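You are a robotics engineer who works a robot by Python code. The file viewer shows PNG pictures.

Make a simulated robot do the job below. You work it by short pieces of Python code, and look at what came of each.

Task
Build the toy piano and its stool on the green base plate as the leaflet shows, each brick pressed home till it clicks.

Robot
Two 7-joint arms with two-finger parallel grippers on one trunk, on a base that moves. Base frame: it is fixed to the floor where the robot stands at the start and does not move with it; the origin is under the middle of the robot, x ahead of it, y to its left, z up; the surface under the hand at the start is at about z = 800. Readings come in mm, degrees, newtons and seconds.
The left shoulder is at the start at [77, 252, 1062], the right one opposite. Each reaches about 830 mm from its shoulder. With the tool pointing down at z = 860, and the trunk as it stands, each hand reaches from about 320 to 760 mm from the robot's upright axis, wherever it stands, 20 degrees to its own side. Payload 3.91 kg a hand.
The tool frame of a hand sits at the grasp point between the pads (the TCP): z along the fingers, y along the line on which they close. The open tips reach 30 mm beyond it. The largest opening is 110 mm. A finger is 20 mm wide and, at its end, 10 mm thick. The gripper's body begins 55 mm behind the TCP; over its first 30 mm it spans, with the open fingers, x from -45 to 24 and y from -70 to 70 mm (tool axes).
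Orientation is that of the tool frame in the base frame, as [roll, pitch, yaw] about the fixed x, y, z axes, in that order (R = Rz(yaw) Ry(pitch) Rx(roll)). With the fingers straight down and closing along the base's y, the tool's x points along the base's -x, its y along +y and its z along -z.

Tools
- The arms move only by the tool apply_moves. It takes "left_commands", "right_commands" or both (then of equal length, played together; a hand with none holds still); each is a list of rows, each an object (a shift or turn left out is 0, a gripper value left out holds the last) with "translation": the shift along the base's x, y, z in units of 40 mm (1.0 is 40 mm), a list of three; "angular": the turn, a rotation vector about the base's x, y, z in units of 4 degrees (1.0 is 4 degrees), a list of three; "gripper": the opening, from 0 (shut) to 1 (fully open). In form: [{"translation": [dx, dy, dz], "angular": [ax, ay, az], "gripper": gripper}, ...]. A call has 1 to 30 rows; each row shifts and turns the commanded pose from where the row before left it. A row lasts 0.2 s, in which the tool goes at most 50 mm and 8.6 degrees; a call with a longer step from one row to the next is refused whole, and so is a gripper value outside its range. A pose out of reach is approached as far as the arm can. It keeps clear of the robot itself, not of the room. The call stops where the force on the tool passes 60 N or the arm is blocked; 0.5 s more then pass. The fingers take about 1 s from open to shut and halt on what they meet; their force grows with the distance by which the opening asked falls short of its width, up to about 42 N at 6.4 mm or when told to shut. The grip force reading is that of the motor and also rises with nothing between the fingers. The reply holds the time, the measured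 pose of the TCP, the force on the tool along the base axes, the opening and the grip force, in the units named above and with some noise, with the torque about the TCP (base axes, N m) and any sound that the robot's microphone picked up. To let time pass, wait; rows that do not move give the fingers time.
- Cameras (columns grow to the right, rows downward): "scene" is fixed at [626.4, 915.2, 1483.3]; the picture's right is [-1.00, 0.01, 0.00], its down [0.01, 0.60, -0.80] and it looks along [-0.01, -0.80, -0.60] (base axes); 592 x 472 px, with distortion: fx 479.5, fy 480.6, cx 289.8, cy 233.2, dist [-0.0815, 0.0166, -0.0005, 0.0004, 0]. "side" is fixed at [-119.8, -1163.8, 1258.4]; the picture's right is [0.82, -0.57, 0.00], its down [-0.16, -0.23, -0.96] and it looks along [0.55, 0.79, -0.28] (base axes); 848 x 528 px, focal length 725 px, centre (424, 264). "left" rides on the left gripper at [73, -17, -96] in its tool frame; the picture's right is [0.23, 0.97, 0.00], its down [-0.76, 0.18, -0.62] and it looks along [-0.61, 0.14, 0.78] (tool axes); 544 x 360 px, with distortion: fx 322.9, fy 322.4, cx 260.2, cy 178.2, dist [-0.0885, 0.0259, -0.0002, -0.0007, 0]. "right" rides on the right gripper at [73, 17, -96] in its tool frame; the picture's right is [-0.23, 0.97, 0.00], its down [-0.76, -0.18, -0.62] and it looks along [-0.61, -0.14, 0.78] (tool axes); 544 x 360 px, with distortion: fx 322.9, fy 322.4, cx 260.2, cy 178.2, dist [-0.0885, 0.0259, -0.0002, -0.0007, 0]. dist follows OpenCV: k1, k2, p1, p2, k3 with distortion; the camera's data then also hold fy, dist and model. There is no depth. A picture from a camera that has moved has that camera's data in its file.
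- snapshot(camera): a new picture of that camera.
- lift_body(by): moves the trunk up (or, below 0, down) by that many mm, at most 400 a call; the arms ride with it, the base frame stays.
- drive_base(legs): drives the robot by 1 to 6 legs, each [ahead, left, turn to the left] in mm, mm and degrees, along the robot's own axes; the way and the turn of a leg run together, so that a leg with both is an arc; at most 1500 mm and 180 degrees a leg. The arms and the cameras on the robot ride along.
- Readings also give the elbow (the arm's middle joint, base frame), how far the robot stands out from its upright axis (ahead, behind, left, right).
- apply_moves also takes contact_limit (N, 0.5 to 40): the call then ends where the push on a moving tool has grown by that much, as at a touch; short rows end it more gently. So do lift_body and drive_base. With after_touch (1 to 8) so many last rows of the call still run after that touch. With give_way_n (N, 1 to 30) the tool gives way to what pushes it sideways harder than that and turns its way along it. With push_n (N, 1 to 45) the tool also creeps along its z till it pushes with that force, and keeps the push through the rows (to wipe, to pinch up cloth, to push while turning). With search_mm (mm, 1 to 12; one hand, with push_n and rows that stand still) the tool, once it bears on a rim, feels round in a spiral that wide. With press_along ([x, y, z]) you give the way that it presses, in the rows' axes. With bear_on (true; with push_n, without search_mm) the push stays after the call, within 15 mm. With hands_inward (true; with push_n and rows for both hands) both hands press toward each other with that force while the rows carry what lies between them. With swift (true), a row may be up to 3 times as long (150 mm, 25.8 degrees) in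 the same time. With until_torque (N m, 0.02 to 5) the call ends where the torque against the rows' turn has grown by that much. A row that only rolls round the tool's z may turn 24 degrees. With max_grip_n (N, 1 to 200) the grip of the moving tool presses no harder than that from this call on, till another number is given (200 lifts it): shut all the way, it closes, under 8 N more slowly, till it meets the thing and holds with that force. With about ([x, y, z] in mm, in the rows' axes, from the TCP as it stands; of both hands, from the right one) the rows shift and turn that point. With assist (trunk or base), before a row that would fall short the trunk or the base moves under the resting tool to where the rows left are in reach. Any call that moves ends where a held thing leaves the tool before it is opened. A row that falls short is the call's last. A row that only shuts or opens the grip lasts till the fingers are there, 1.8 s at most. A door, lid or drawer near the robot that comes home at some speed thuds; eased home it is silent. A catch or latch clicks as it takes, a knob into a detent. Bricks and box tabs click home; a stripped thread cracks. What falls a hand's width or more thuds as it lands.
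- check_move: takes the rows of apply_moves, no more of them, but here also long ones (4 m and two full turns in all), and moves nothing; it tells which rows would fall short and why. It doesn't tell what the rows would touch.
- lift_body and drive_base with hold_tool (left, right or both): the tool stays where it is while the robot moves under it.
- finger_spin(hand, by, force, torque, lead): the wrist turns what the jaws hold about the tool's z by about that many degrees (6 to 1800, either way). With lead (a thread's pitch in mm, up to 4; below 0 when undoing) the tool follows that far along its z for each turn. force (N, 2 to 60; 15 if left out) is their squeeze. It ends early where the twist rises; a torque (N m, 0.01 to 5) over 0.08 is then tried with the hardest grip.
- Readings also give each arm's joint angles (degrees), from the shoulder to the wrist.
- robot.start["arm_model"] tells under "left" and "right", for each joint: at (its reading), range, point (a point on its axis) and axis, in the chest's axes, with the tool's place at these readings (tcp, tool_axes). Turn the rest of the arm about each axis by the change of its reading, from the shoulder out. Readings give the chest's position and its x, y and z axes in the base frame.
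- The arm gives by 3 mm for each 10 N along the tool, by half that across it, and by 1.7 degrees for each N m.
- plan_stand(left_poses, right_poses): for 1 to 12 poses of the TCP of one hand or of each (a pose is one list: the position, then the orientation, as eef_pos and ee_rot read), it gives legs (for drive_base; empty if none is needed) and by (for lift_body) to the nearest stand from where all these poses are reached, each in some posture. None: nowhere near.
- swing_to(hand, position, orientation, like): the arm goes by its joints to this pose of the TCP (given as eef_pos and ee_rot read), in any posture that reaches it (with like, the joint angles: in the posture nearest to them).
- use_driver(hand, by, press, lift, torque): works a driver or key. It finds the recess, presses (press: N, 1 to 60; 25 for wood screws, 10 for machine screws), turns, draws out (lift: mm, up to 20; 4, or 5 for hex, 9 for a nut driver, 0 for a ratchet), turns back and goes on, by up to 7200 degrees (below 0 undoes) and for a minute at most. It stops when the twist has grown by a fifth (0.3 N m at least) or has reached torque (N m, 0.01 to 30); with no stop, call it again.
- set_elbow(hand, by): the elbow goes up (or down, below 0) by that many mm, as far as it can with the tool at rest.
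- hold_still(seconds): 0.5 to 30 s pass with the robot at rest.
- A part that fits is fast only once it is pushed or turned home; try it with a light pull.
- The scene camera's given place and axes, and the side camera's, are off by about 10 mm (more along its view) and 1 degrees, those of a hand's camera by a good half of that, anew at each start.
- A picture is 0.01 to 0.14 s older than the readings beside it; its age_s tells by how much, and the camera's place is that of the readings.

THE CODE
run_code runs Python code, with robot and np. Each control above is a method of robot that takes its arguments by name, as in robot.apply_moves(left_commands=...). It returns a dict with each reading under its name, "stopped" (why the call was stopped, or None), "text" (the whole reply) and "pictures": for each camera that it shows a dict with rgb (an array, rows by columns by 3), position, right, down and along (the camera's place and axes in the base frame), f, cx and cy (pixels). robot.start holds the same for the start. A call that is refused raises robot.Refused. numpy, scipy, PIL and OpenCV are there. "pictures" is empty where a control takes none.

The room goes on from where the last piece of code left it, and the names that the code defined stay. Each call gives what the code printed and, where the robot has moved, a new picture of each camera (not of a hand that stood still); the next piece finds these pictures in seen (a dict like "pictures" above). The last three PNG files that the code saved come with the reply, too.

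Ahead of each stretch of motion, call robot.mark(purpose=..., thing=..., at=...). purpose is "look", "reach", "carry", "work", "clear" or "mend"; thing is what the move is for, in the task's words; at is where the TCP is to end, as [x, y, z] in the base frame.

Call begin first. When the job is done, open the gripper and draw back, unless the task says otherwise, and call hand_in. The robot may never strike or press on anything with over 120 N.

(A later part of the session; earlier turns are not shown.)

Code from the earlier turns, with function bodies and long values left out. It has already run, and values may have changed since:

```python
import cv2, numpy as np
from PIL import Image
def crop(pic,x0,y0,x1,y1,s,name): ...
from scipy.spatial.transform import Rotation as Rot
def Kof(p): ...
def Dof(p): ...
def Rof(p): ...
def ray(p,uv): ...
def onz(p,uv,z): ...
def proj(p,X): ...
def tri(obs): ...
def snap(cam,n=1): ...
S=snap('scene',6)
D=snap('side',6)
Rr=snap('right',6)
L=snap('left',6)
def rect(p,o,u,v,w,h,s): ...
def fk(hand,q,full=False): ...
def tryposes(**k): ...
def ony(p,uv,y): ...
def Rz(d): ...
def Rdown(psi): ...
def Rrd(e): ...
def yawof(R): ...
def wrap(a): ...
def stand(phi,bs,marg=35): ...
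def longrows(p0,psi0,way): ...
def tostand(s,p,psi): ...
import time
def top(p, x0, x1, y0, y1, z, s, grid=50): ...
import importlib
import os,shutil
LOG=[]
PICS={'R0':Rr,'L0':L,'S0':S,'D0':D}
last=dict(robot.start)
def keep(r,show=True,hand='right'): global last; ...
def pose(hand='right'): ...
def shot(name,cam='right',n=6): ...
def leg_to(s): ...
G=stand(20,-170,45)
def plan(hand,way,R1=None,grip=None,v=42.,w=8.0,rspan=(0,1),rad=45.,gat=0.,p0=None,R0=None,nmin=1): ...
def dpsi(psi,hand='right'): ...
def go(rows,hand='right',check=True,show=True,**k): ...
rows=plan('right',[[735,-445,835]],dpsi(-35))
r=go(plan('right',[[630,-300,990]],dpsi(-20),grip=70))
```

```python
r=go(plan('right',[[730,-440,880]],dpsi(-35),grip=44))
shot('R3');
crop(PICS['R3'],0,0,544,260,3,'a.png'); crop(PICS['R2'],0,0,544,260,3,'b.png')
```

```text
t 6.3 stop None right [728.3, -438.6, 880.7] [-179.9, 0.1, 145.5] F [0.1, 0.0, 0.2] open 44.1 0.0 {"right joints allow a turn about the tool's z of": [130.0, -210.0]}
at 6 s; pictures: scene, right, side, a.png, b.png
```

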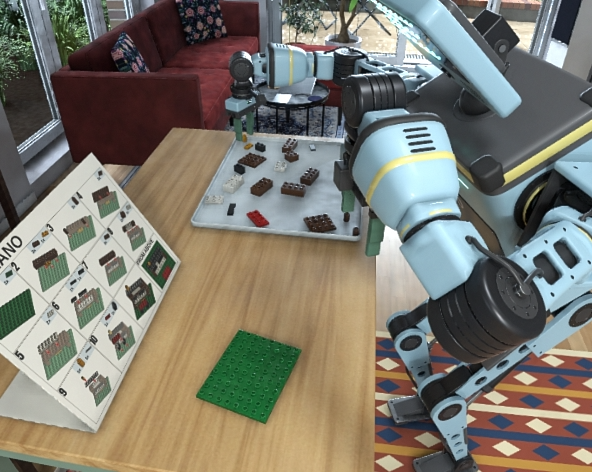

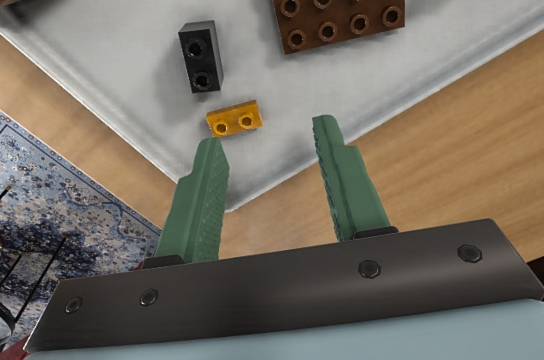

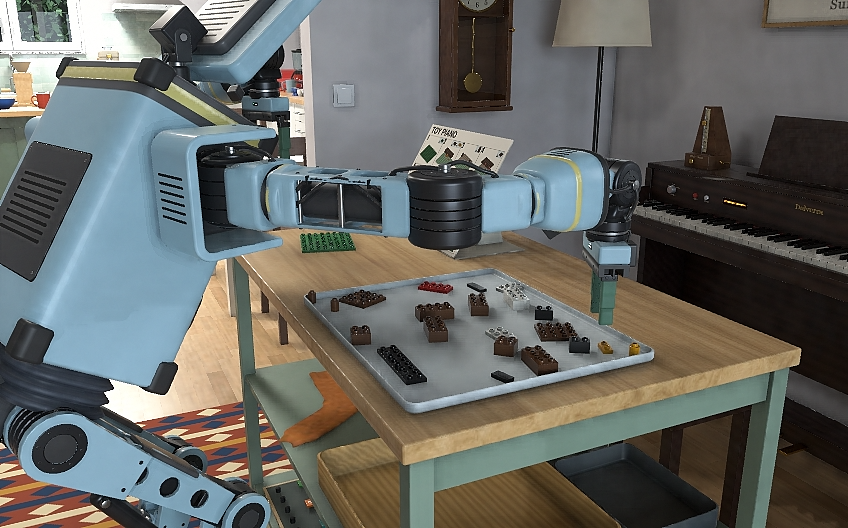

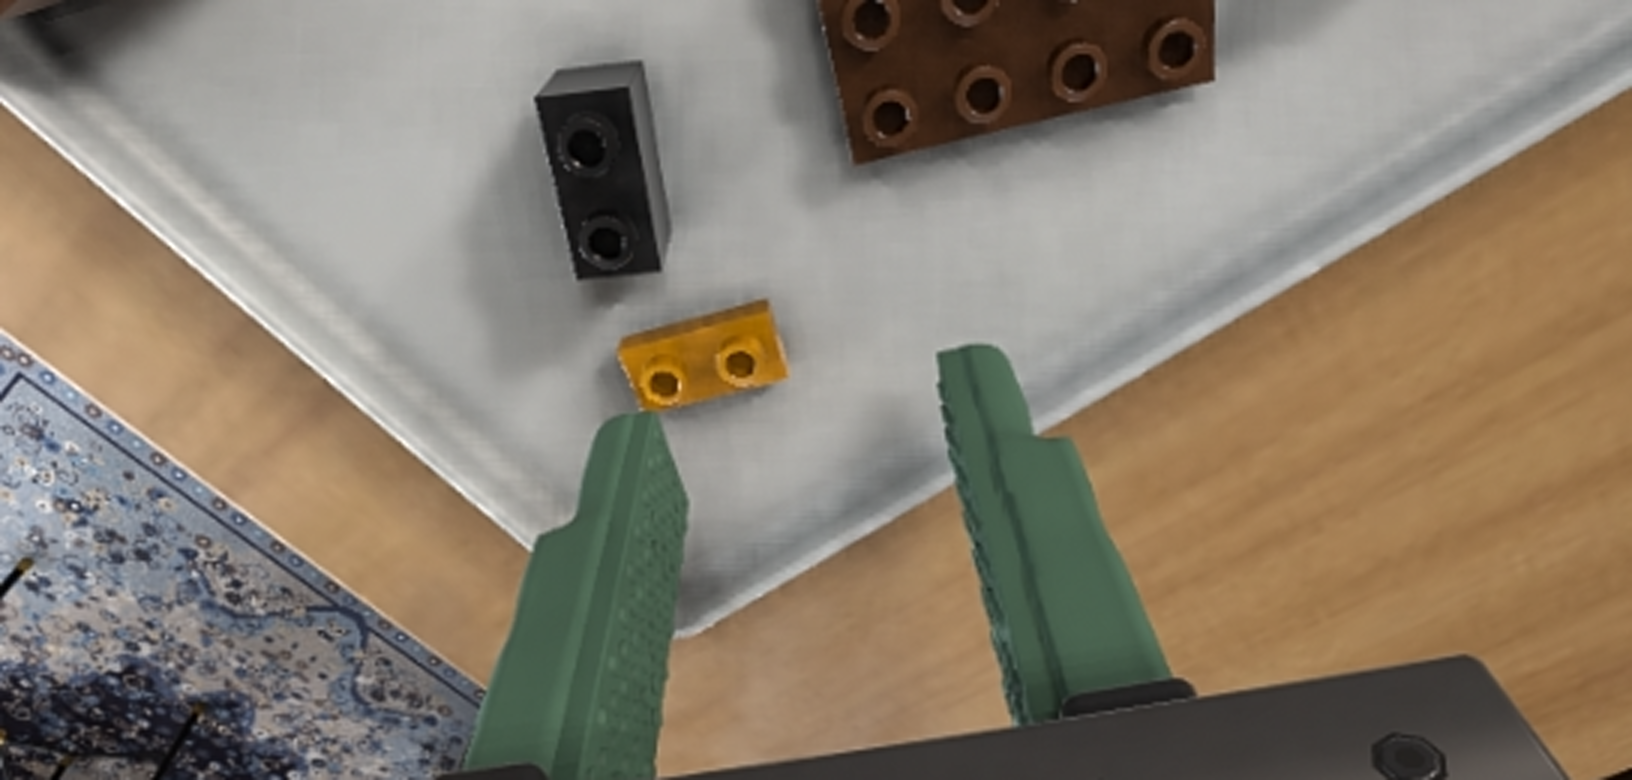

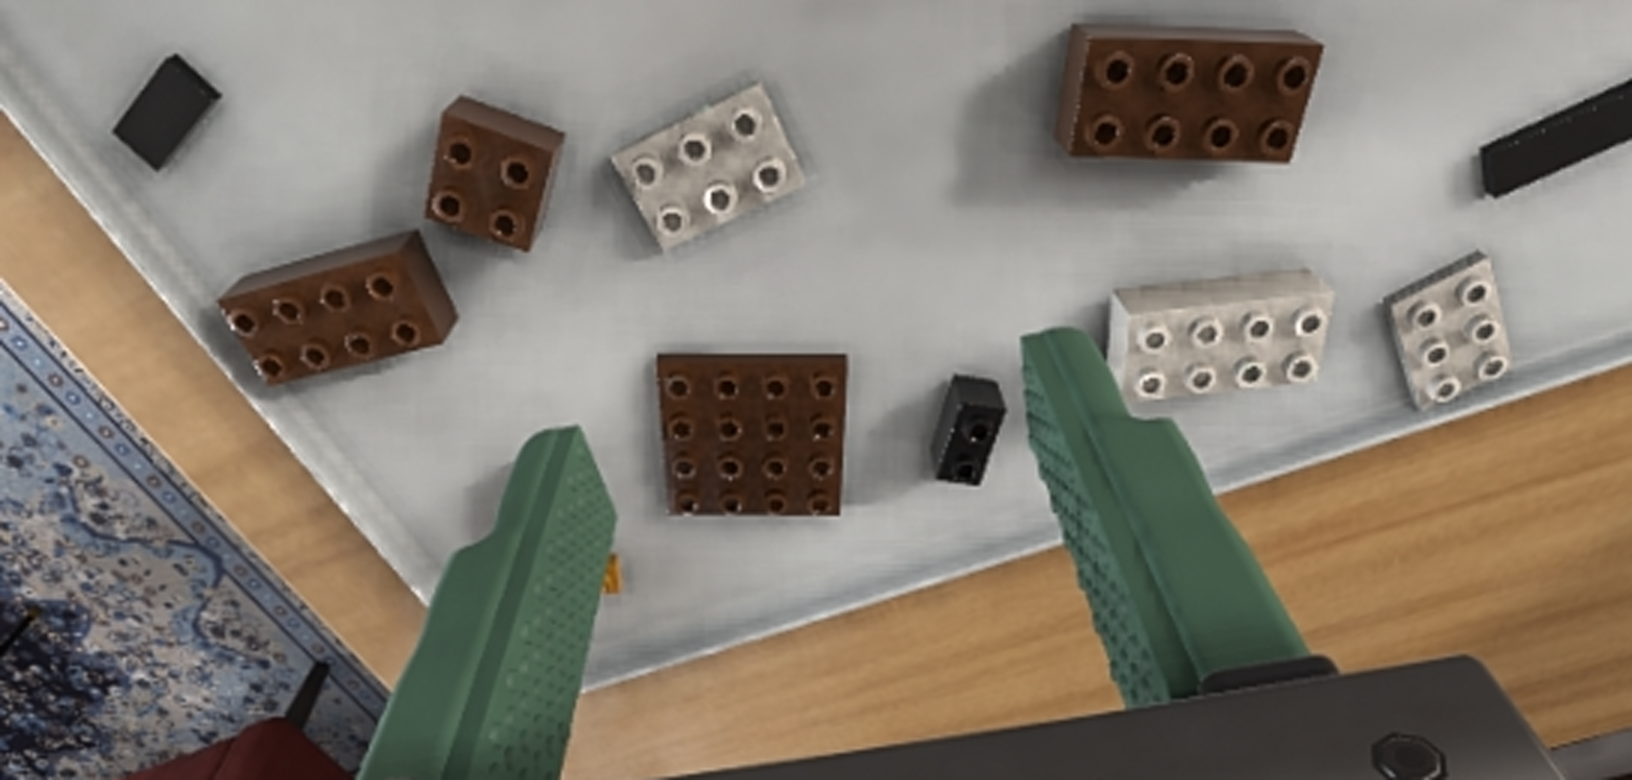

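```python
src=r'''
import numpy as np, cv2
from scipy.spatial.transform import Rotation as Rot
GEO=dict(pitch=16.0,gap=0.2,hb=19.2,hp=6.4,hs=4.5,rs=4.7,rh=2.9,rr=7.8,blur=0.65)
class Pc:
    def __init__(s,nx,ny,kind,col,R=None,t=None,name=''):
        s.nx,s.ny,s.kind,s.col,s.name=nx,ny,kind,col,name
        s.R=np.eye(3) if R is None else R; s.t=np.zeros(3) if t is None else np.array(t,float)
    @property
    def h(s): return {'b':GEO['hb'],'r':GEO['hb'],'p':GEO['hp'],'t':GEO['hp'],'base':GEO.get('hbase',6.4)}[s.kind]
    def at(s,R,t): return Pc(s.nx,s.ny,s.kind,s.col,R,t,s.name)
    def moved(s,R,t): return s.at(R@s.R,R@s.t+t)
    def half(s): return s.nx*GEO['pitch']/2-GEO['gap']/2,s.ny*GEO['pitch']/2-GEO['gap']/2
    def corners(s,studs=True):
        a,b=s.half(); H=s.h+(GEO['hs'] if studs and s.kind!='t' else 0)
        return np.array([[x,y,z] for x in(-a,a) for y in(-b,b) for z in(0,H)])@s.R.T+s.t
    def studs(s):
        p=GEO['pitch']
        return np.array([[(i-(s.nx-1)/2)*p,(j-(s.ny-1)/2)*p,s.h+GEO['hs']] for i in range(s.nx) for j in range(s.ny)])@s.R.T+s.t
NC=13
def cyl(ox,oy,oz,dx,dy,dz,r,z0,z1):
    a=dx*dx+dy*dy+1e-12; b=ox*dx+oy*dy; disc=b*b-a*(ox*ox+oy*oy-r*r)
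    t=(-b-np.sqrt(np.maximum(disc,0)))/a; z=oz+t*dz
    return np.where((disc>0)&(z>=z0)&(z<=z1),t,np.inf).astype(np.float32)
def cast(pc,o,d):
    # o (3,), d (...,3) -> t, class, normal xy
    o=((o-pc.t)@pc.R).astype(np.float32); d=d@pc.R.astype(np.float32)
    dx,dy,dz=d[...,0],d[...,1],d[...,2]; h=np.float32(pc.h); a,b=pc.half()
    nx=np.zeros(dx.shape,np.float32); ny=nx.copy()
    with np.errstate(divide='ignore',invalid='ignore'):
        if pc.kind=='r':
            rr=GEO['rr']; T=cyl(o[0],o[1],o[2],dx,dy,dz,rr,0,h); C=np.full(dx.shape,10,np.int8)
            ok=np.isfinite(T); nx=np.where(ok,(o[0]+T*dx)/rr,0); ny=np.where(ok,(o[1]+T*dy)/rr,0)
            t=(h-o[2])/dz; m=((o[0]+t*dx)**2+(o[1]+t*dy)**2<rr*rr)&(t<T); T=np.where(m,t,T); C[m]=0
        else:
            lo=[];hi=[]
            for oo,dd,l,u in((o[0],dx,-a,a),(o[1],dy,-b,b),(o[2],dz,0,h)):
                t1=(np.float32(l)-oo)/dd; t2=(np.float32(u)-oo)/dd; lo.append(np.minimum(t1,t2)); hi.append(np.maximum(t1,t2))
            tn=np.maximum(np.maximum(lo[0],lo[1]),lo[2]); tf=np.minimum(np.minimum(hi[0],hi[1]),hi[2])
            T=np.where((tn<tf)&(tn>0),tn,np.inf).astype(np.float32)
            C=np.where(tn==lo[2],0,np.where(tn==lo[0],np.where(dx>0,1,2),np.where(dy>0,3,4))).astype(np.int8)
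        if pc.kind!='t':
            p=GEO['pitch']; hs,rs,rh=GEO['hs'],GEO['rs'],GEO['rh']
            t1=(h+np.float32(hs)-o[2])/dz; t0=(h-o[2])/dz
            def near(t):
                i=np.clip(np.round((o[0]+t*dx)/p+(pc.nx-1)/2),0,pc.nx-1); j=np.clip(np.round((o[1]+t*dy)/p+(pc.ny-1)/2),0,pc.ny-1)
                return o[0]-(i-np.float32((pc.nx-1)/2))*np.float32(p),o[1]-(j-np.float32((pc.ny-1)/2))*np.float32(p)
            for k,tt in enumerate((t0,t1)):
                ox,oy=near(tt); t=cyl(ox,oy,o[2],dx,dy,dz,rs,h,h+hs); m=t<T
                T=np.where(m,t,T); C[m]=7; nx=np.where(m,(ox+t*dx)/rs,nx); ny=np.where(m,(oy+t*dy)/rs,ny)
            r2=(ox+t1*dx)**2+(oy+t1*dy)**2; m=(r2<rs*rs)&(t1<T)&(t1>0)
            T=np.where(m,t1,T); C[m]=5; C[m&(r2<rh*rh)]=6
    return T,C,nx,ny
_G={}
def grid(cam,ss):
    key=(cam['K'].tobytes(),ss)
    if key not in _G:
        H,W=cam['shape']; u,v=np.meshgrid((np.arange(W*ss)+.5)/ss-.5,(np.arange(H*ss)+.5)/ss-.5)
        n=cv2.undistortPointsIter(np.stack([u,v],-1).reshape(-1,1,2),cam['K'],cam['D'],None,None,(3,20,1e-8)).reshape(H*ss,W*ss,2)
        _G[key]=np.concatenate([n,np.ones((H*ss,W*ss,1))],-1).astype(np.float32)
    return _G[key]
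def cproj(cam,X):
    c=(np.array(X,float).reshape(-1,3)-cam['t'])@cam['R']
    x=c[:,0]/c[:,2]; y=c[:,1]/c[:,2]; k=cam['D']; r2=np.minimum(x*x+y*y,2.5)
    f=1+k[0]*r2+k[1]*r2*r2; K=cam['K']
    return np.c_[K[0,0]*(x*f+2*k[2]*x*y+k[3]*(r2+2*x*x))+K[0,2],K[1,1]*(y*f+k[2]*(r2+2*y*y)+2*k[3]*x*y)+K[1,2]]
def bbox(cam,pcs,m):
    uv=np.vstack([cproj(cam,p.corners()) for p in pcs]); H,W=cam['shape']
    return [int(np.clip(uv[:,0].min()-m,0,W)),int(np.clip(uv[:,1].min()-m,0,H)),int(np.clip(uv[:,0].max()+m+1,0,W)),int(np.clip(uv[:,1].max()+m+1,0,H))]
def render(cam,pcs,roi,ss=3):
    x0,y0,x1,y1=roi; g=grid(cam,ss)[y0*ss:y1*ss,x0*ss:x1*ss]
    T=np.full(g.shape[:2],np.inf,np.float32); I=np.full(T.shape,-1,np.int16); C=np.zeros(T.shape,np.int8); NX=np.zeros(T.shape,np.float32); NY=NX.copy()
    d=g@cam['R'].T.astype(np.float32)
    for k,p in enumerate(pcs):
        b=bbox(cam,[p],3); a0,b0,a1,b1=max(b[0],x0)-x0,max(b[1],y0)-y0,min(b[2],x1)-x0,min(b[3],y1)-y0
        if a1<=a0 or b1<=b0: continue
        sl=(slice(b0*ss,b1*ss),slice(a0*ss,a1*ss))
        t,c,nx,ny=cast(p,cam['t'],d[sl]); m=t<T[sl]
        T[sl][m]=t[m]; I[sl][m]=k; C[sl][m]=c[m]; NX[sl][m]=nx[m]; NY[sl][m]=ny[m]
    return T,I,C,NX,NY
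def down(a,ss):
    a=cv2.resize(a,(a.shape[1]//ss,a.shape[0]//ss),interpolation=cv2.INTER_AREA)
    return cv2.GaussianBlur(a,(0,0),GEO['blur'],borderType=cv2.BORDER_REPLICATE)
def paint(rd,col,ss):
    T,I,C,NX,NY=rd; idx=np.where(I>=0,I*NC+C,len(col)-3); cur=((C==7)|(C==10))&(I>=0)
    im=col[idx]; ii=idx[cur]; im[cur]+=col[ii+1]*NX[cur][:,None]+col[ii+2]*NY[cur][:,None]
    return down(im,ss)
def dpose(pcs,x,cen,ax=np.eye(3)):
    R=Rot.from_rotvec(ax@x[3:6],degrees=True).as_matrix(); t=cen+ax@x[:3]-R@cen
    return [p.moved(R,t) for p in pcs]
def fit(cam,img,mask,pcs,others=(),dofs=(0,1,5),prior=None,geo=(),it=6,ss=3,pre=(1.6,),ax=np.eye(3),cen=None,m=7,hp=3.0,x0=None,verbose=False):
    """returns dict: x (6), H (info), pcs, rms, model picture"""
    cen=np.mean([p.t+p.R[:,2]*p.h for p in pcs],0) if cen is None else cen
    x=np.zeros(6) if x0 is None else np.array(x0,float); dofs=list(dofs); allp=lambda x:dpose(pcs,x,cen,ax)+list(others)
    roi=bbox(cam,dpose(pcs,x,cen,ax),m); X0,Y0,X1,Y1=roi
    if X1-X0<8 or Y1-Y0<8: return None
    im=np.sqrt(img[Y0:Y1,X0:X1].astype(np.float32)+8)*16; M=mask[Y0:Y1,X0:X1].astype(np.float32)
    rd=render(cam,allp(x),roi,ss); own=((rd[1]>=0)&(rd[1]<len(pcs)))[::ss,::ss].astype(np.uint8)
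    if (own*M).sum()<40: return None
    W0=cv2.dilate(own,cv2.getStructuringElement(cv2.MORPH_ELLIPSE,(2*m-3,2*m-3)))*M
    rad=max(np.linalg.norm(np.vstack([p.corners() for p in pcs])-cen,axis=1).max(),10); dist=np.linalg.norm(cen-cam['t']); st=0.35*dist/cam['K'][0,0]
    steps=np.array([st,st,st]+[np.degrees(st/rad)*1.5]*3); n=len(pcs)+len(others); sel=W0>0
    for k,sg in enumerate([s for s in pre for _ in range(3)]+[0]*it):
        def nb(a,s):
            b=cv2.GaussianBlur(M,(0,0),s)+1e-4
            return cv2.GaussianBlur(a*(M if a.ndim==2 else M[...,None]),(0,0),s)/(b if a.ndim==2 else b[...,None])
        def filt(a): return ((nb(a,sg) if sg else a)-nb(a,hp+2*sg))[sel]
        y=filt(im); rd=render(cam,allp(x),roi,ss); T,I,C,NX,NY=rd
        idx=np.where(I>=0,I*NC+C,-1); cnt=np.bincount(idx.ravel()+1,minlength=n*NC+1)[1:]
        ids=[];F=[]
        for j in np.nonzero(cnt)[0]:
            mk=(idx==j).astype(np.float32); ids.append(j); F.append(filt(down(mk,ss)))
            if j%NC in(7,10): ids+=[j+1,j+2]; F+=[filt(down(mk*NX,ss)),filt(down(mk*NY,ss))]
        F=np.array(F).T.astype(float); w=np.ones(len(y))
        # weak pull of each colour to the colour of its piece's top
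        Rg=np.eye(len(ids))*0.002
        for a_,j in enumerate(ids):
            if j%NC in(8,9,11,12): Rg[a_,a_]+=0.3
            elif j%NC and j-j%NC in ids:
                b_=ids.index(j-j%NC); Rg[a_,a_]+=.15; Rg[b_,b_]+=.15; Rg[a_,b_]-=.15; Rg[b_,a_]-=.15
        for _ in range(3):
            A=F.T@(F*w[:,None])+Rg; c=np.linalg.solve(A,F.T@(y*w[:,None])); res=y-F@c; e=np.linalg.norm(res,axis=1)
            sc=max(np.percentile(e,80),3.)*1.5; w=1/(1+(e/sc)**2)
        col=np.zeros((n*NC+3,3),np.float32); col[ids]=c; base=paint(rd,col,ss); J=[]
        for dI in dofs:
            xp=x.copy(); xp[dI]+=steps[dI]; xm=x.copy(); xm[dI]-=steps[dI]
            J.append(filt(paint(render(cam,allp(xp),roi,ss),col,ss)-paint(render(cam,allp(xm),roi,ss),col,ss))/(2*steps[dI]))
        gl=geo if sg==0 else ()
        for g in gl:
            v=GEO[g]; s_=st if g!='blur' else .1; GEO[g]=v+s_; a=paint(render(cam,allp(x),roi,ss),col,ss); GEO[g]=v-s_; b=paint(render(cam,allp(x),roi,ss),col,ss); GEO[g]=v; J.append(filt(a-b)/(2*s_))
        J=np.array(J,float); Jp=np.array([j-F@np.linalg.solve(A,F.T@(j*w[:,None])) for j in J])
        s2=np.sum(w*e*e)/np.sum(w)*6
        H=np.einsum('anc,bnc,n->ab',Jp,Jp,w)/s2; gr=np.einsum('anc,nc,n->a',Jp,res,w)/s2
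        Pm=np.zeros(len(J)); xv=np.r_[x[dofs],np.zeros(len(gl))]
        Pm[:len(dofs)]=1/(np.array(prior if prior is not None else [20]*6,float)[dofs])**2; Pm[len(dofs):]=1
        dx=np.linalg.solve(H+np.diag(Pm),gr-Pm*xv); lim=np.abs(dx[:len(dofs)]/steps[dofs]).max()/(4+4*sg)
        if lim>1: dx/=lim
        xl=x.copy(); x[dofs]+=dx[:len(dofs)]*(1.2 if k<2 or sg else 1)
        for g,v in zip(gl,dx[len(dofs):]): GEO[g]+=v
        if verbose: print(k,x,np.sqrt(np.mean(e*e)),{g:round(GEO[g],2) for g in gl})
        if sg==0 and not gl and np.abs(dx/steps[dofs]).max()<0.06: break
    return dict(x=x,H=H,g=gr,xl=xl,cen=cen,ax=ax,dofs=dofs,pcs=dpose(pcs,x,cen,ax),rms=float(np.sqrt(np.mean(e*e))),expl=float(1-np.sum(e*e)/np.sum(y*y)),roi=roi,sd=np.sqrt(np.diag(np.linalg.inv(H+np.diag(Pm)))),n=int((own*M).sum()))
def overlay(cam,img,pcs,roi=None,s=4,mask=None,gamma=1.0,color=(0,255,255)):
    roi=roi or bbox(cam,pcs,12); x0,y0,x1,y1=roi
    im=cv2.resize(img[y0:y1,x0:x1],None,fx=s,fy=s,interpolation=cv2.INTER_CUBIC)
    im=(255*(im/255.)**gamma).astype(np.uint8)
    T,I,C,_,_=render(cam,pcs,roi,s); L=np.where(I>=0,I*NC+C,-1)
    e=np.zeros(L.shape,bool); e[:-1]|=L[:-1]!=L[1:]; e[:,:-1]|=L[:,:-1]!=L[:,1:]
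    if mask is not None:
        mk=cv2.resize(mask[y0:y1,x0:x1].astype(np.uint8),None,fx=s,fy=s,interpolation=cv2.INTER_NEAREST)>0; e&=mk
        im[~mk]=(im[~mk]*.8+[40,0,40]).astype(np.uint8)
    im[e]=(im[e]*.4+np.array(color)*.6).astype(np.uint8); return im
'''
open('vis.py','w').write(src); exec(src)
HE0={}
for h,k in(('right','R0'),('left','L0')):
    p=PICS[k]; HE0[h]=(p['R'].T@Rof(p).T, p['R'].T@(p['position']-p['T'])); print(HE0[h])
for k in('R1','R2','R3'):
    p=PICS[k]; print(p['R'].T@(p['position']-p['T']), Rot.from_matrix(p['R'].T@Rof(p).T@HE0['right'][0].T).as_rotvec(degrees=True))
# finger tip corners seen at three openings
for k in('R0','R2','R3'):
    p=PICS[k]; o=p['open']/2
    print(k,proj(p,np.array([[10,o,30],[-10,o,30],[10,-o,30],[-10,-o,30]])@p['R'].T+p['T']))
ims=[]
for k,cs in(('R0',[(150,170),(390,120)]),('R2',[(190,160),(348,125)]),('R3',[(215,152),(320,130)])):
    ims.append(np.hstack([cv2.resize(PICS[k]['rgb'][c[1]-28:c[1]+28,c[0]-30:c[0]+30],None,fx=8,fy=8,interpolation=cv2.INTER_CUBIC) for c in cs]))
Image.fromarray(np.vstack(ims)).save('a.png')
```

```text
(array([[-0.23, -0.76, -0.61],
       [ 0.97, -0.17, -0.14],
       [ 0.  , -0.62,  0.78]]), array([ 74.63,  16.24, -95.77]))
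(array([[ 0.23, -0.76, -0.61],
       [ 0.97,  0.18,  0.14],
       [ 0.  , -0.62,  0.78]]), array([ 71.2, -17.1, -95.8]))
[ 72.25  18.8  -97.  ] [-0.21 -0.03  0.24]
[ 75.61  16.4  -95.7 ] [-0.16 -0.02  0.02]
[ 73.21  16.02 -94.36] [-0.28  0.    0.15]
R0 [[386.68  92.01]
 [386.49 132.48]
 [142.7  141.93]
 [160.22 175.03]]
R2 [[338.04 103.48]
 [341.68 142.44]
 [182.52 135.51]
 [197.53 169.76]]
R3 [[308.04 105.87]
 [314.22 144.95]
 [208.12 126.92]
 [221.73 162.87]]
at 6 s; pictures: a.png
```

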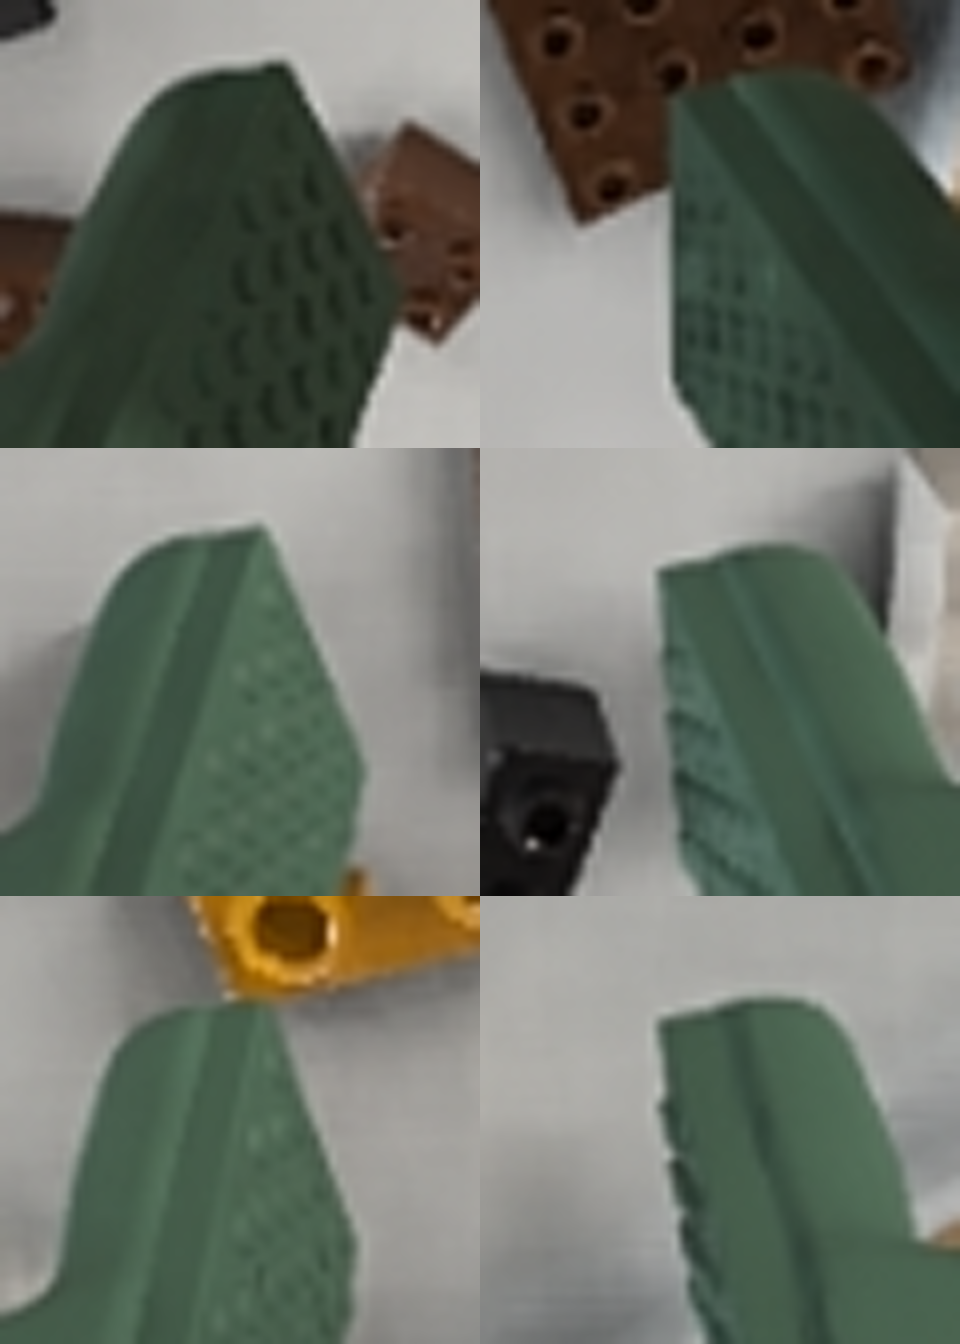

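```python
p=shot('L2','left')
for k in('L0','L1','L2'):
    p=PICS[k]; print(p['position'],p['T'],p['R'].T@(p['position']-p['T']), Rot.from_matrix(p['R'].T@Rof(p).T@HE0['left'][0].T).as_rotvec(degrees=True))
print(seen['right']['position'],PICS['R3']['position'],r['pictures'].keys())
for l in [robot.start]+LOG:
    for h in('left','right'):
        T,A=fk(h,l[h+'_joint angles']); CA=np.array(l['chest axes']).T
        print(h,np.array(l[h+'_eef_pos']),CA@T+np.array(l['chest position'])-l[h+'_eef_pos'])
print(cv2.phaseCorrelate(PICS['L1']['rgb'][95:230,195:350,1].astype(np.float32),PICS['L2']['rgb'][95:230,195:350,1].astype(np.float32)))
print(proj(PICS['L1'],[688,407,806]),proj(PICS['L2'],[688,407,806]))
```

```text
[ 333.9  131.3 1161.4] [ 405.1  148.4 1065.6] [ 71.2 -17.1 -95.8] [0. 0. 0.]
[ 431.9  278.4 1159.3] [ 497.   308.9 1064.1] [ 69.72 -17.52 -95.2 ] [-0.01  0.11  0.1 ]
[ 431.7  278.3 1159.6] [ 496.9  308.8 1064.4] [ 69.82 -17.5  -95.2 ] [-0.01  0.08  0.09]
[ 677.  -383.7  974.9] [ 677.  -383.7  974.9] dict_keys([])
left [ 405.1  148.4 1065.6] [ 0.59 -0.01 -0.43]
right [ 395.1 -178.1 1126.7] [-1.88 -0.49  1.17]
left [ 497.   308.9 1064.1] [ 1.71 -0.03  1.72]
right [ 547.9  -15.2 1127. ] [0.21 0.62 1.05]
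left [ 496.8  308.8 1064.4] [ 2.14 -0.85  1.6 ]
right [ 631.5 -300.4  990.4] [-0.64  0.1   0.15]
left [ 496.9  308.8 1064.4] [ 2.06 -0.41  1.89]
right [ 728.3 -438.6  880.7] [ 0.78 -0.51 -0.86]
((-0.008574135356710144, 0.25625092793413273), 0.8525168288195575)
[[269.44 181.11]] [[269.4  180.92]]
at 6 s; pictures: none, as the robot has not moved
```

```python
from scipy.optimize import least_squares
_u,_s,_v=np.linalg.svd(np.array([[-0.2275,0.9738,0],[-0.7612,-0.1778,-0.6237],[-0.6073,-0.1419,0.7817]]).T)
NOM={'right':(_u@_v,np.array([73.,17,-96]))}
M_=np.diag([1,-1,1.]); NOM['left']=(M_@NOM['right'][0]@np.diag([-1,1,1.]),np.array([73.,-17,-96]))
HE={h:(NOM[h][0].copy(),NOM[h][1].copy()) for h in NOM}
FO=[(110.2,1,-1,(155.6,149.3)),(110.2,-1,-1,(169.3,178.6)),(110.2,1,1,(383.3,103.7)),(110.2,-1,1,(383.7,139.4)),
(70,1,-1,(192.4,141.1)),(70,-1,-1,(205.2,172.1)),(70,1,1,(339.8,111.8)),(70,-1,1,(343.2,149.1)),
(44.1,1,-1,(217.9,136.3)),(44.1,-1,-1,(229.2,167.3)),(44.1,1,1,(311.8,117.2))]
def mkcam(p,R,t): return dict(K=Kof(p),D=Dof(p),shape=p['rgb'].shape[:2],R=R,t=np.array(t,float))
def hefrom(x,h='right'): return Rot.from_rotvec(x[3:6],degrees=True).as_matrix()@NOM[h][0],NOM[h][1]+x[:3]
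def fres(x,fw,fo):
    c=mkcam(PICS['R0'],*hefrom(x))
    return (cproj(c,[[a*fw,b*(o/2+fo),30] for o,a,b,uv in FO])-np.array([f[3] for f in FO])).ravel()
s_=least_squares(lambda x:np.r_[fres(x,x[6],x[7])/.4,x[:3]/5,x[3:6]/.6,(x[6]-9)/2,x[7]/1],np.r_[np.zeros(6),9,0])
print(s_.x,fres(s_.x,*s_.x[6:]),np.sqrt(np.diag(np.linalg.inv(s_.jac.T@s_.jac))))
HE['right']=hefrom(s_.x)
def toolpose(p,src='read'):
    if src=='read': return p['T'],p['R']
    Rn,tn=NOM[p['hand']]; R=Rof(p).T@Rn.T; return p['position']-R@tn,R
def camof(p,src='read'):
    if 'hand' not in p: return mkcam(p,p.get('Rfix',Rof(p).T),p.get('tfix',p['position']))
    T,R=toolpose(p,src); Rc,tc=HE[p['hand']]; return mkcam(p,R@Rc,T+R@tc)
def conz(c,uv,z):
    n=cv2.undistortPointsIter(np.array(uv,float).reshape(-1,1,2),c['K'],c['D'],None,None,(3,50,1e-9)).reshape(-1,2)
    d=np.c_[n,np.ones(len(n))]@c['R'].T; return c['t']+d*((z-c['t'][2])/d[:,2])[:,None]
def gmask(p,dil=2):
    H,W=p['rgb'].shape[:2]; m=np.zeros((H,W),np.uint8)
    if 'hand' not in p: return m==0
    c=mkcam(p,*HE[p['hand']]); o=p['open']/2
    for sg in(1,-1):
        for th,z0,z1,w in((10.3,5,30,10),(16.5,-25,9,10.5),(19,-58,-25,11)):
            X=[[x,sg*(o+y),z] for x in(-w,w) for y in(-.3,th) for z in np.linspace(z0,z1,4)]
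            cv2.fillConvexPoly(m,cv2.convexHull(np.round(cproj(c,X)*8).astype(np.int32)),1,shift=3)
    poly=np.array([[0,285],[60,268],[495,208],[544,230],[544,360],[0,360]]) if p['hand']=='right' else np.array([[0,195],[30,195],[250,228],[500,268],[544,290],[544,360],[0,360]])
    cv2.fillPoly(m,[poly],1)
    m=cv2.dilate(m,np.ones((2*dil+1,2*dil+1),np.uint8)); m[:1]=1;m[:,:1]=1;m[:,-1:]=1
    return m==0
SPEC={'brA':(4,2,'b'),'brB':(4,2,'b'),'brC':(4,2,'b'),'brD':(4,2,'b'),'gold':(2,1,'p'),'rndA':(1,1,'r'),'rndB':(1,1,'r'),'p44A':(4,4,'p'),'p44B':(4,4,'p'),'w23A':(3,2,'p'),'w23B':(3,2,'p'),
't3':(3,1,'t'),'t2':(2,1,'t'),'b22A':(2,2,'b'),'b22B':(2,2,'b'),'w24':(4,2,'b'),'p28':(8,2,'p'),'candle':(1,1,'r'),'k12A':(2,1,'b'),'k12B':(2,1,'b'),'red':(4,2,'p')}
clk={'p28':('R0',[(234,189),(487,182),(243,224),(490,218)]),'b22A':('R0',[(610,124),(650,132),(601,161),(641,171)]),'rndA':('R0',[(1008,152)]),'rndB':('R0',[(1163,87)]),
'p44A':('R0',[(977,263),(1079,213),(1009,345),(1107,300)]),'brB':('R0',[(542,384),(642,403),(537,413),(636,431)]),'brA':('R0',[(737,419),(724,498),(770,421),(754,499)]),
'red':('R0',[(950,546),(1029,505),(965,569),(1043,525)]),'t3':('R0',[(885,626),(963,621),(886,649),(963,643)]),
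'w23B':('R2',[(646,173),(745,123),(672,219),(769,175)]),'brC':('R2',[(1115,70),(1293,75),(1104,133),(1276,136)]),'w24':('R2',[(1155,340),(1309,324),(1151,384),(1301,369)]),
'p44B':('R2',[(678,386),(823,386),(687,504),(819,503)]),'t2':('R2',[(113,131),(172,60),(158,170),(216,98)]),'w23A':('R2',[(1425,316),(1444,389),(1475,292),(1493,367)]),
'k12A':('R2',[(977,430),(964,472)]),'brD':('R2',[(243,322),(382,286),(268,366),(405,331)]),'b22B':('R2',[(459,152),(517,172),(449,205),(506,224)]),
'gold':('R3',[(662,383),(739,363)]),'k12B':('R3',[(587,148),(606,241)])}
PC={}; ZF=802.
for k,(pn,uv) in clk.items():
    q=Pc(*SPEC[k],None,name=k); uv=(np.array(uv)+.5)/3-.5+([40,0] if pn=='R0' else 0)
    X=conz(camof(PICS[pn]),uv,ZF+q.h+(0 if q.kind=='t' else 4.5)); d=(X[1::2]-X[0::2]).sum(0) if len(X)>1 else [1,0]
    PC[k]=q.at(Rz(np.degrees(np.arctan2(d[1],d[0]))),np.r_[X.mean(0)[:2],ZF]); print(k,PC[k].t,np.degrees(np.arctan2(d[1],d[0])).round(1),np.linalg.norm(X[1]-X[0]).round(1) if len(X)>1 else '')
for pn,fn in(('R0','a'),('R2','b'),('R3','c')):
    p=PICS[pn]; Image.fromarray(overlay(camof(p),p['rgb'],list(PC.values()),[0,0,544,280],3,gmask(p))).save(fn+'.png')
```

```text
[ 9.51 -1.08 -8.65  0.3   0.66 -0.27  9.78  0.67] [-0.72 -0.47  0.62  0.22  0.44  0.17  0.03  0.54  0.15  0.03  0.22  0.19 -0.11  0.39 -0.39 -1.81 -0.09 -0.27 -0.07  0.64 -0.07  0.35] [1.26 0.94 0.95 0.28 0.51 0.17 0.09 0.18]
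p28 [ 420.8  -324.54  802.  ] 77.7 112.1
b22A [ 420.88 -204.74  802.  ] 64.4 16.4
rndA [456.28 -51.04 802.  ] 0.0 
rndB [442.49  11.69 802.  ] 0.0 
p44A [524.18 -32.94 802.  ] 107.2 48.1
brB [ 536.79 -252.07  802.  ] 64.9 48.5
brA [ 583.41 -183.64  802.  ] -18.8 47.6
red [671.99 -57.54 802.  ] 115.5 47.6
t3 [ 743.47 -100.68  802.  ] 82.6 46.9
w23B [ 620.05 -324.47  802.  ] 82.0 32.2
brC [ 672.1  -199.98  802.  ] 57.4 48.0
w24 [ 750.22 -216.6   802.  ] 64.5 47.7
p44B [ 705.06 -366.63  802.  ] 57.4 48.0
t2 [ 518.32 -447.51  802.  ] 94.6 31.7
w23A [ 796.21 -146.42  802.  ] 1.0 32.0
k12A [ 738.92 -301.62  802.  ] -41.2 16.8
brD [ 589.55 -447.92  802.  ] 70.4 48.6
b22B [ 585.95 -376.55  802.  ] 36.4 16.3
gold [ 719.69 -459.65  802.  ] 58.9 16.3
k12B [ 681.88 -439.62  802.  ] -42.0 15.8
at 6 s; pictures: a.png, b.png, c.png
```

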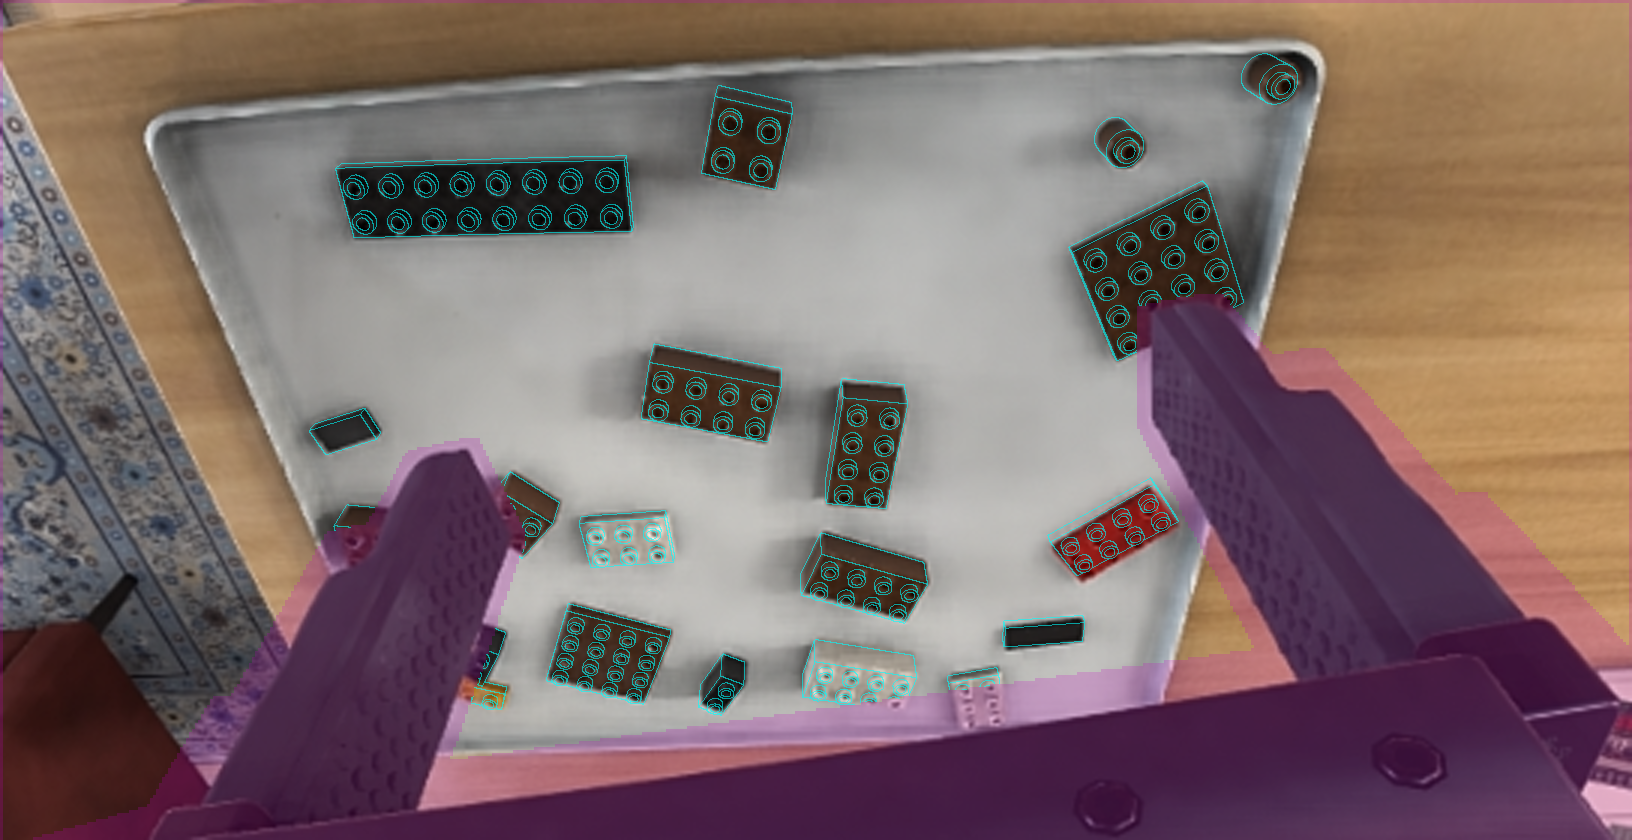

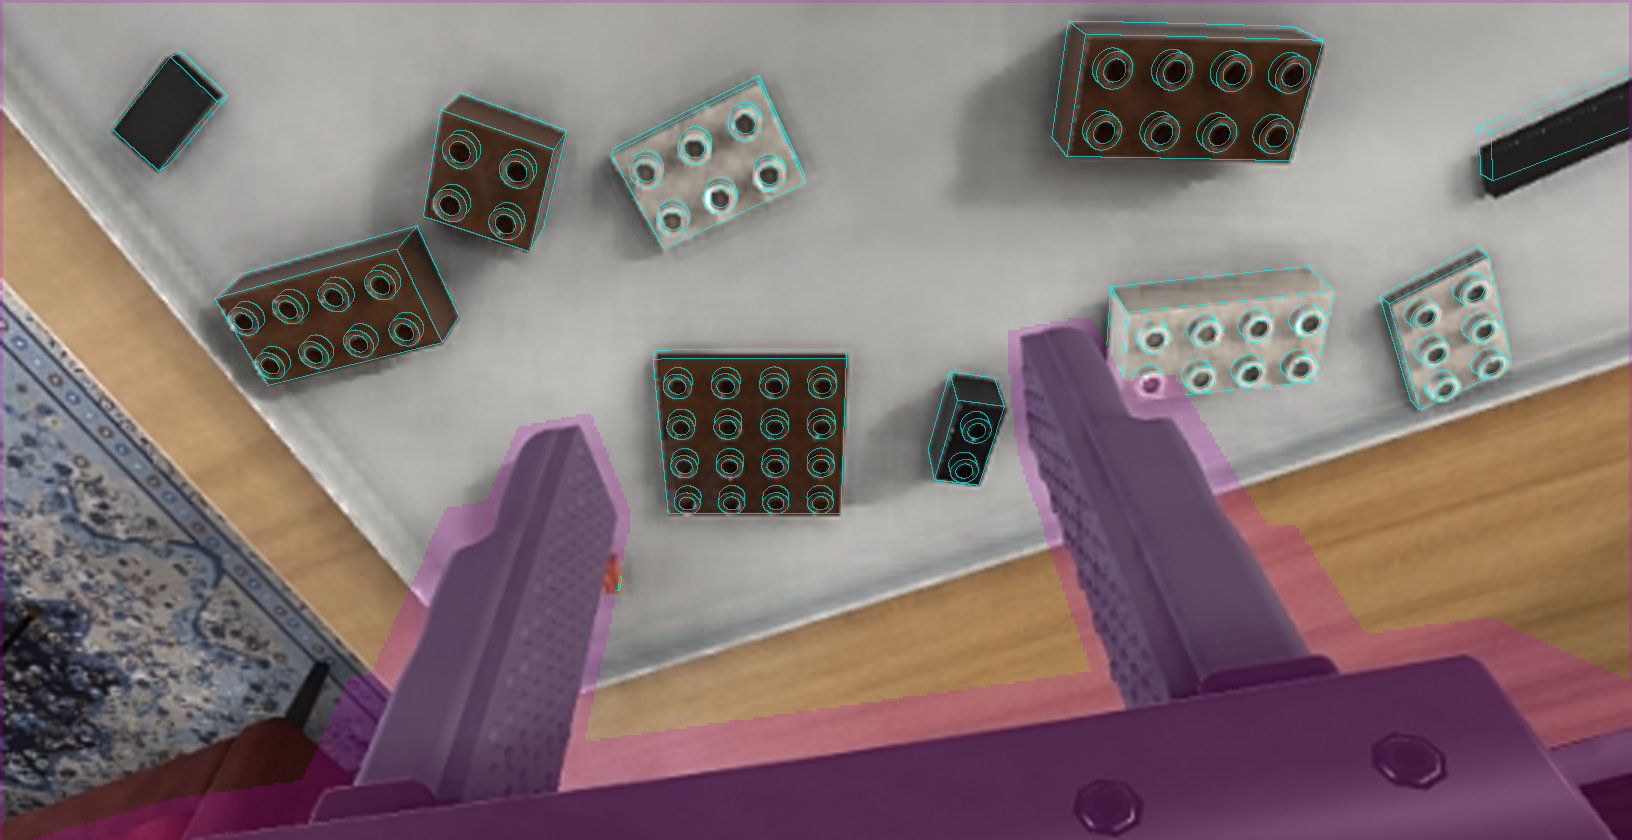

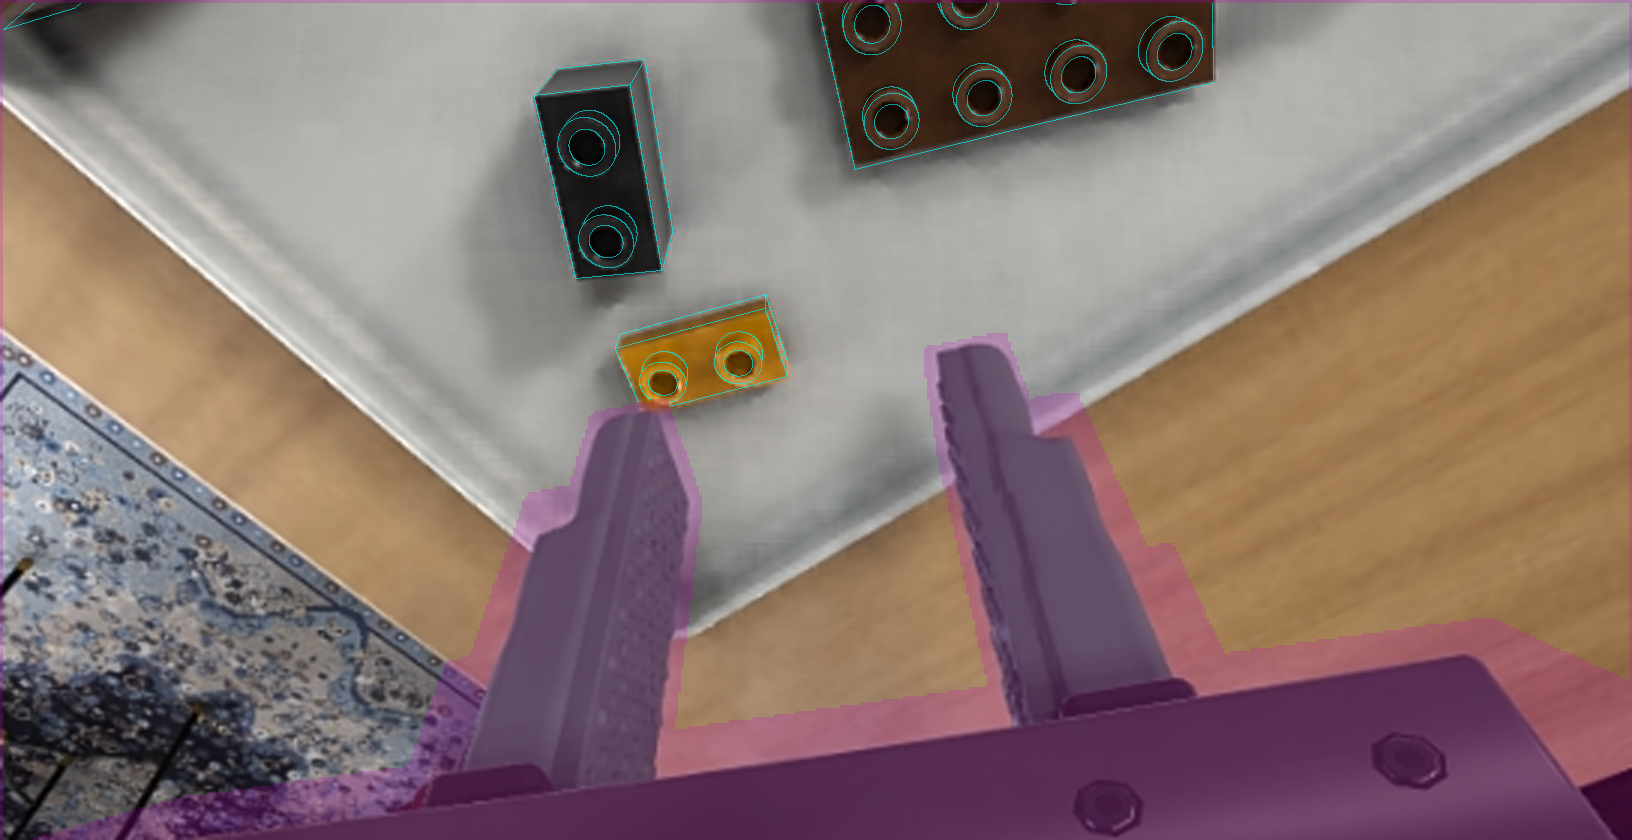

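```python
G0=dict(GEO); t0=time.time()
for pn,k in(('R3','gold'),('R3','k12B'),('R3','p44B'),('R2','brC'),('R2','brD'),('R2','b22B'),('R2','w23B'),('R2','p44B'),('R2','w24'),('R2','w23A')):
    p=PICS[pn]; GEO.update(G0); q=PC[k]
    f=fit(camof(p),p['rgb'],gmask(p),[q],[v for v in PC.values() if v is not q],dofs=(0,1,2,5),prior=[5,5,2,1,1,5],geo=('hb' if q.kind=='b' else 'hp','hs','rs','rh','gap','blur'),it=7)
    print(pn,k,f['x'],round(f['rms'],1),round(f['expl'],2),{g:round(float(GEO[g]),2) for g in GEO},f['sd'])
GEO.update(G0); print(time.time()-t0)
```

```text
R3 gold [ 0.02  0.54  1.82  0.    0.   -0.1 ] 12.9 0.7 {'pitch': 16.0, 'gap': 0.72, 'hb': 19.2, 'hp': 5.64, 'hs': 4.76, 'rs': 4.46, 'rh': 3.05, 'rr': 7.8, 'blur': 0.73} [0.1  0.16 0.37 0.21 0.25 0.15 0.1  0.07 0.11 0.07]
R3 k12B [ 0.02 -0.31 -1.33  0.    0.    0.42] 13.2 0.76 {'pitch': 16.0, 'gap': 0.55, 'hb': 20.11, 'hp': 6.4, 'hs': 4.81, 'rs': 4.9, 'rh': 2.99, 'rr': 7.8, 'blur': 0.38} [0.01 0.02 0.14 0.06 0.14 0.09 0.06 0.03 0.02 0.03]
R3 p44B [-0.73  0.45  0.55  0.    0.   -0.39] 10.7 0.74 {'pitch': 16.0, 'gap': 0.98, 'hb': 19.2, 'hp': 7.94, 'hs': 3.7, 'rs': 4.73, 'rh': 2.9, 'rr': 7.8, 'blur': 0.44} [0.02 0.02 0.9  0.03 0.89 0.09 0.02 0.01 0.05 0.02]
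R2 brC [ 0.59  0.28 -1.3   0.    0.   -0.46] 11.2 0.79 {'pitch': 16.0, 'gap': 0.93, 'hb': 20.85, 'hp': 6.4, 'hs': 3.97, 'rs': 4.72, 'rh': 2.85, 'rr': 7.8, 'blur': 0.45} [0.04 0.03 0.25 0.05 0.25 0.07 0.04 0.02 0.04 0.02]
R2 brD [ 0.26  1.14  1.99  0.    0.   -0.  ] 13.4 0.68 {'pitch': 16.0, 'gap': 0.88, 'hb': 18.85, 'hp': 6.4, 'hs': 4.4, 'rs': 4.67, 'rh': 2.89, 'rr': 7.8, 'blur': 0.48} [0.04 0.13 0.27 0.08 0.25 0.14 0.07 0.05 0.1  0.03]
R2 b22B [ 0.1   0.41  1.37  0.    0.   -0.74] 12.3 0.72 {'pitch': 16.0, 'gap': 0.9, 'hb': 19.5, 'hp': 6.4, 'hs': 4.05, 'rs': 4.73, 'rh': 2.84, 'rr': 7.8, 'blur': 0.42} [0.03 0.07 0.27 0.12 0.26 0.14 0.07 0.04 0.07 0.04]
R2 w23B [ 0.23 -0.2   1.16  0.    0.    0.05] 12.8 0.77 {'pitch': 16.0, 'gap': 0.51, 'hb': 19.2, 'hp': 6.61, 'hs': 3.6, 'rs': 4.64, 'rh': 2.79, 'rr': 7.8, 'blur': 0.48} [0.04 0.05 0.57 0.09 0.61 0.22 0.06 0.03 0.1  0.03]
R2 p44B [ 0.67 -0.29  0.81  0.    0.   -0.64] 12.4 0.8 {'pitch': 16.0, 'gap': 0.71, 'hb': 19.2, 'hp': 5.55, 'hs': 4.34, 'rs': 4.65, 'rh': 2.73, 'rr': 7.8, 'blur': 0.39} [0.04 0.03 0.1  0.05 0.11 0.08 0.05 0.04 0.05 0.03]
R2 w24 [-0.07  0.11  0.91  0.    0.    0.46] 11.6 0.78 {'pitch': 16.0, 'gap': 0.39, 'hb': 18.92, 'hp': 6.4, 'hs': 4.22, 'rs': 4.81, 'rh': 2.8, 'rr': 7.8, 'blur': 0.48} [0.1  0.03 0.34 0.07 0.31 0.17 0.06 0.03 0.18 0.03]
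R2 w23A [ 0.27  0.04  1.4   0.    0.   -0.23] 14.9 0.77 {'pitch': 16.0, 'gap': 0.6, 'hb': 19.2, 'hp': 5.58, 'hs': 4.41, 'rs': 4.67, 'rh': 2.75, 'rr': 7.8, 'blur': 0.49} [0.14 0.08 0.25 0.13 0.2  0.1  0.08 0.05 0.15 0.03]
28.545358896255493
at 6 s; pictures: none, as the robot has not moved
```

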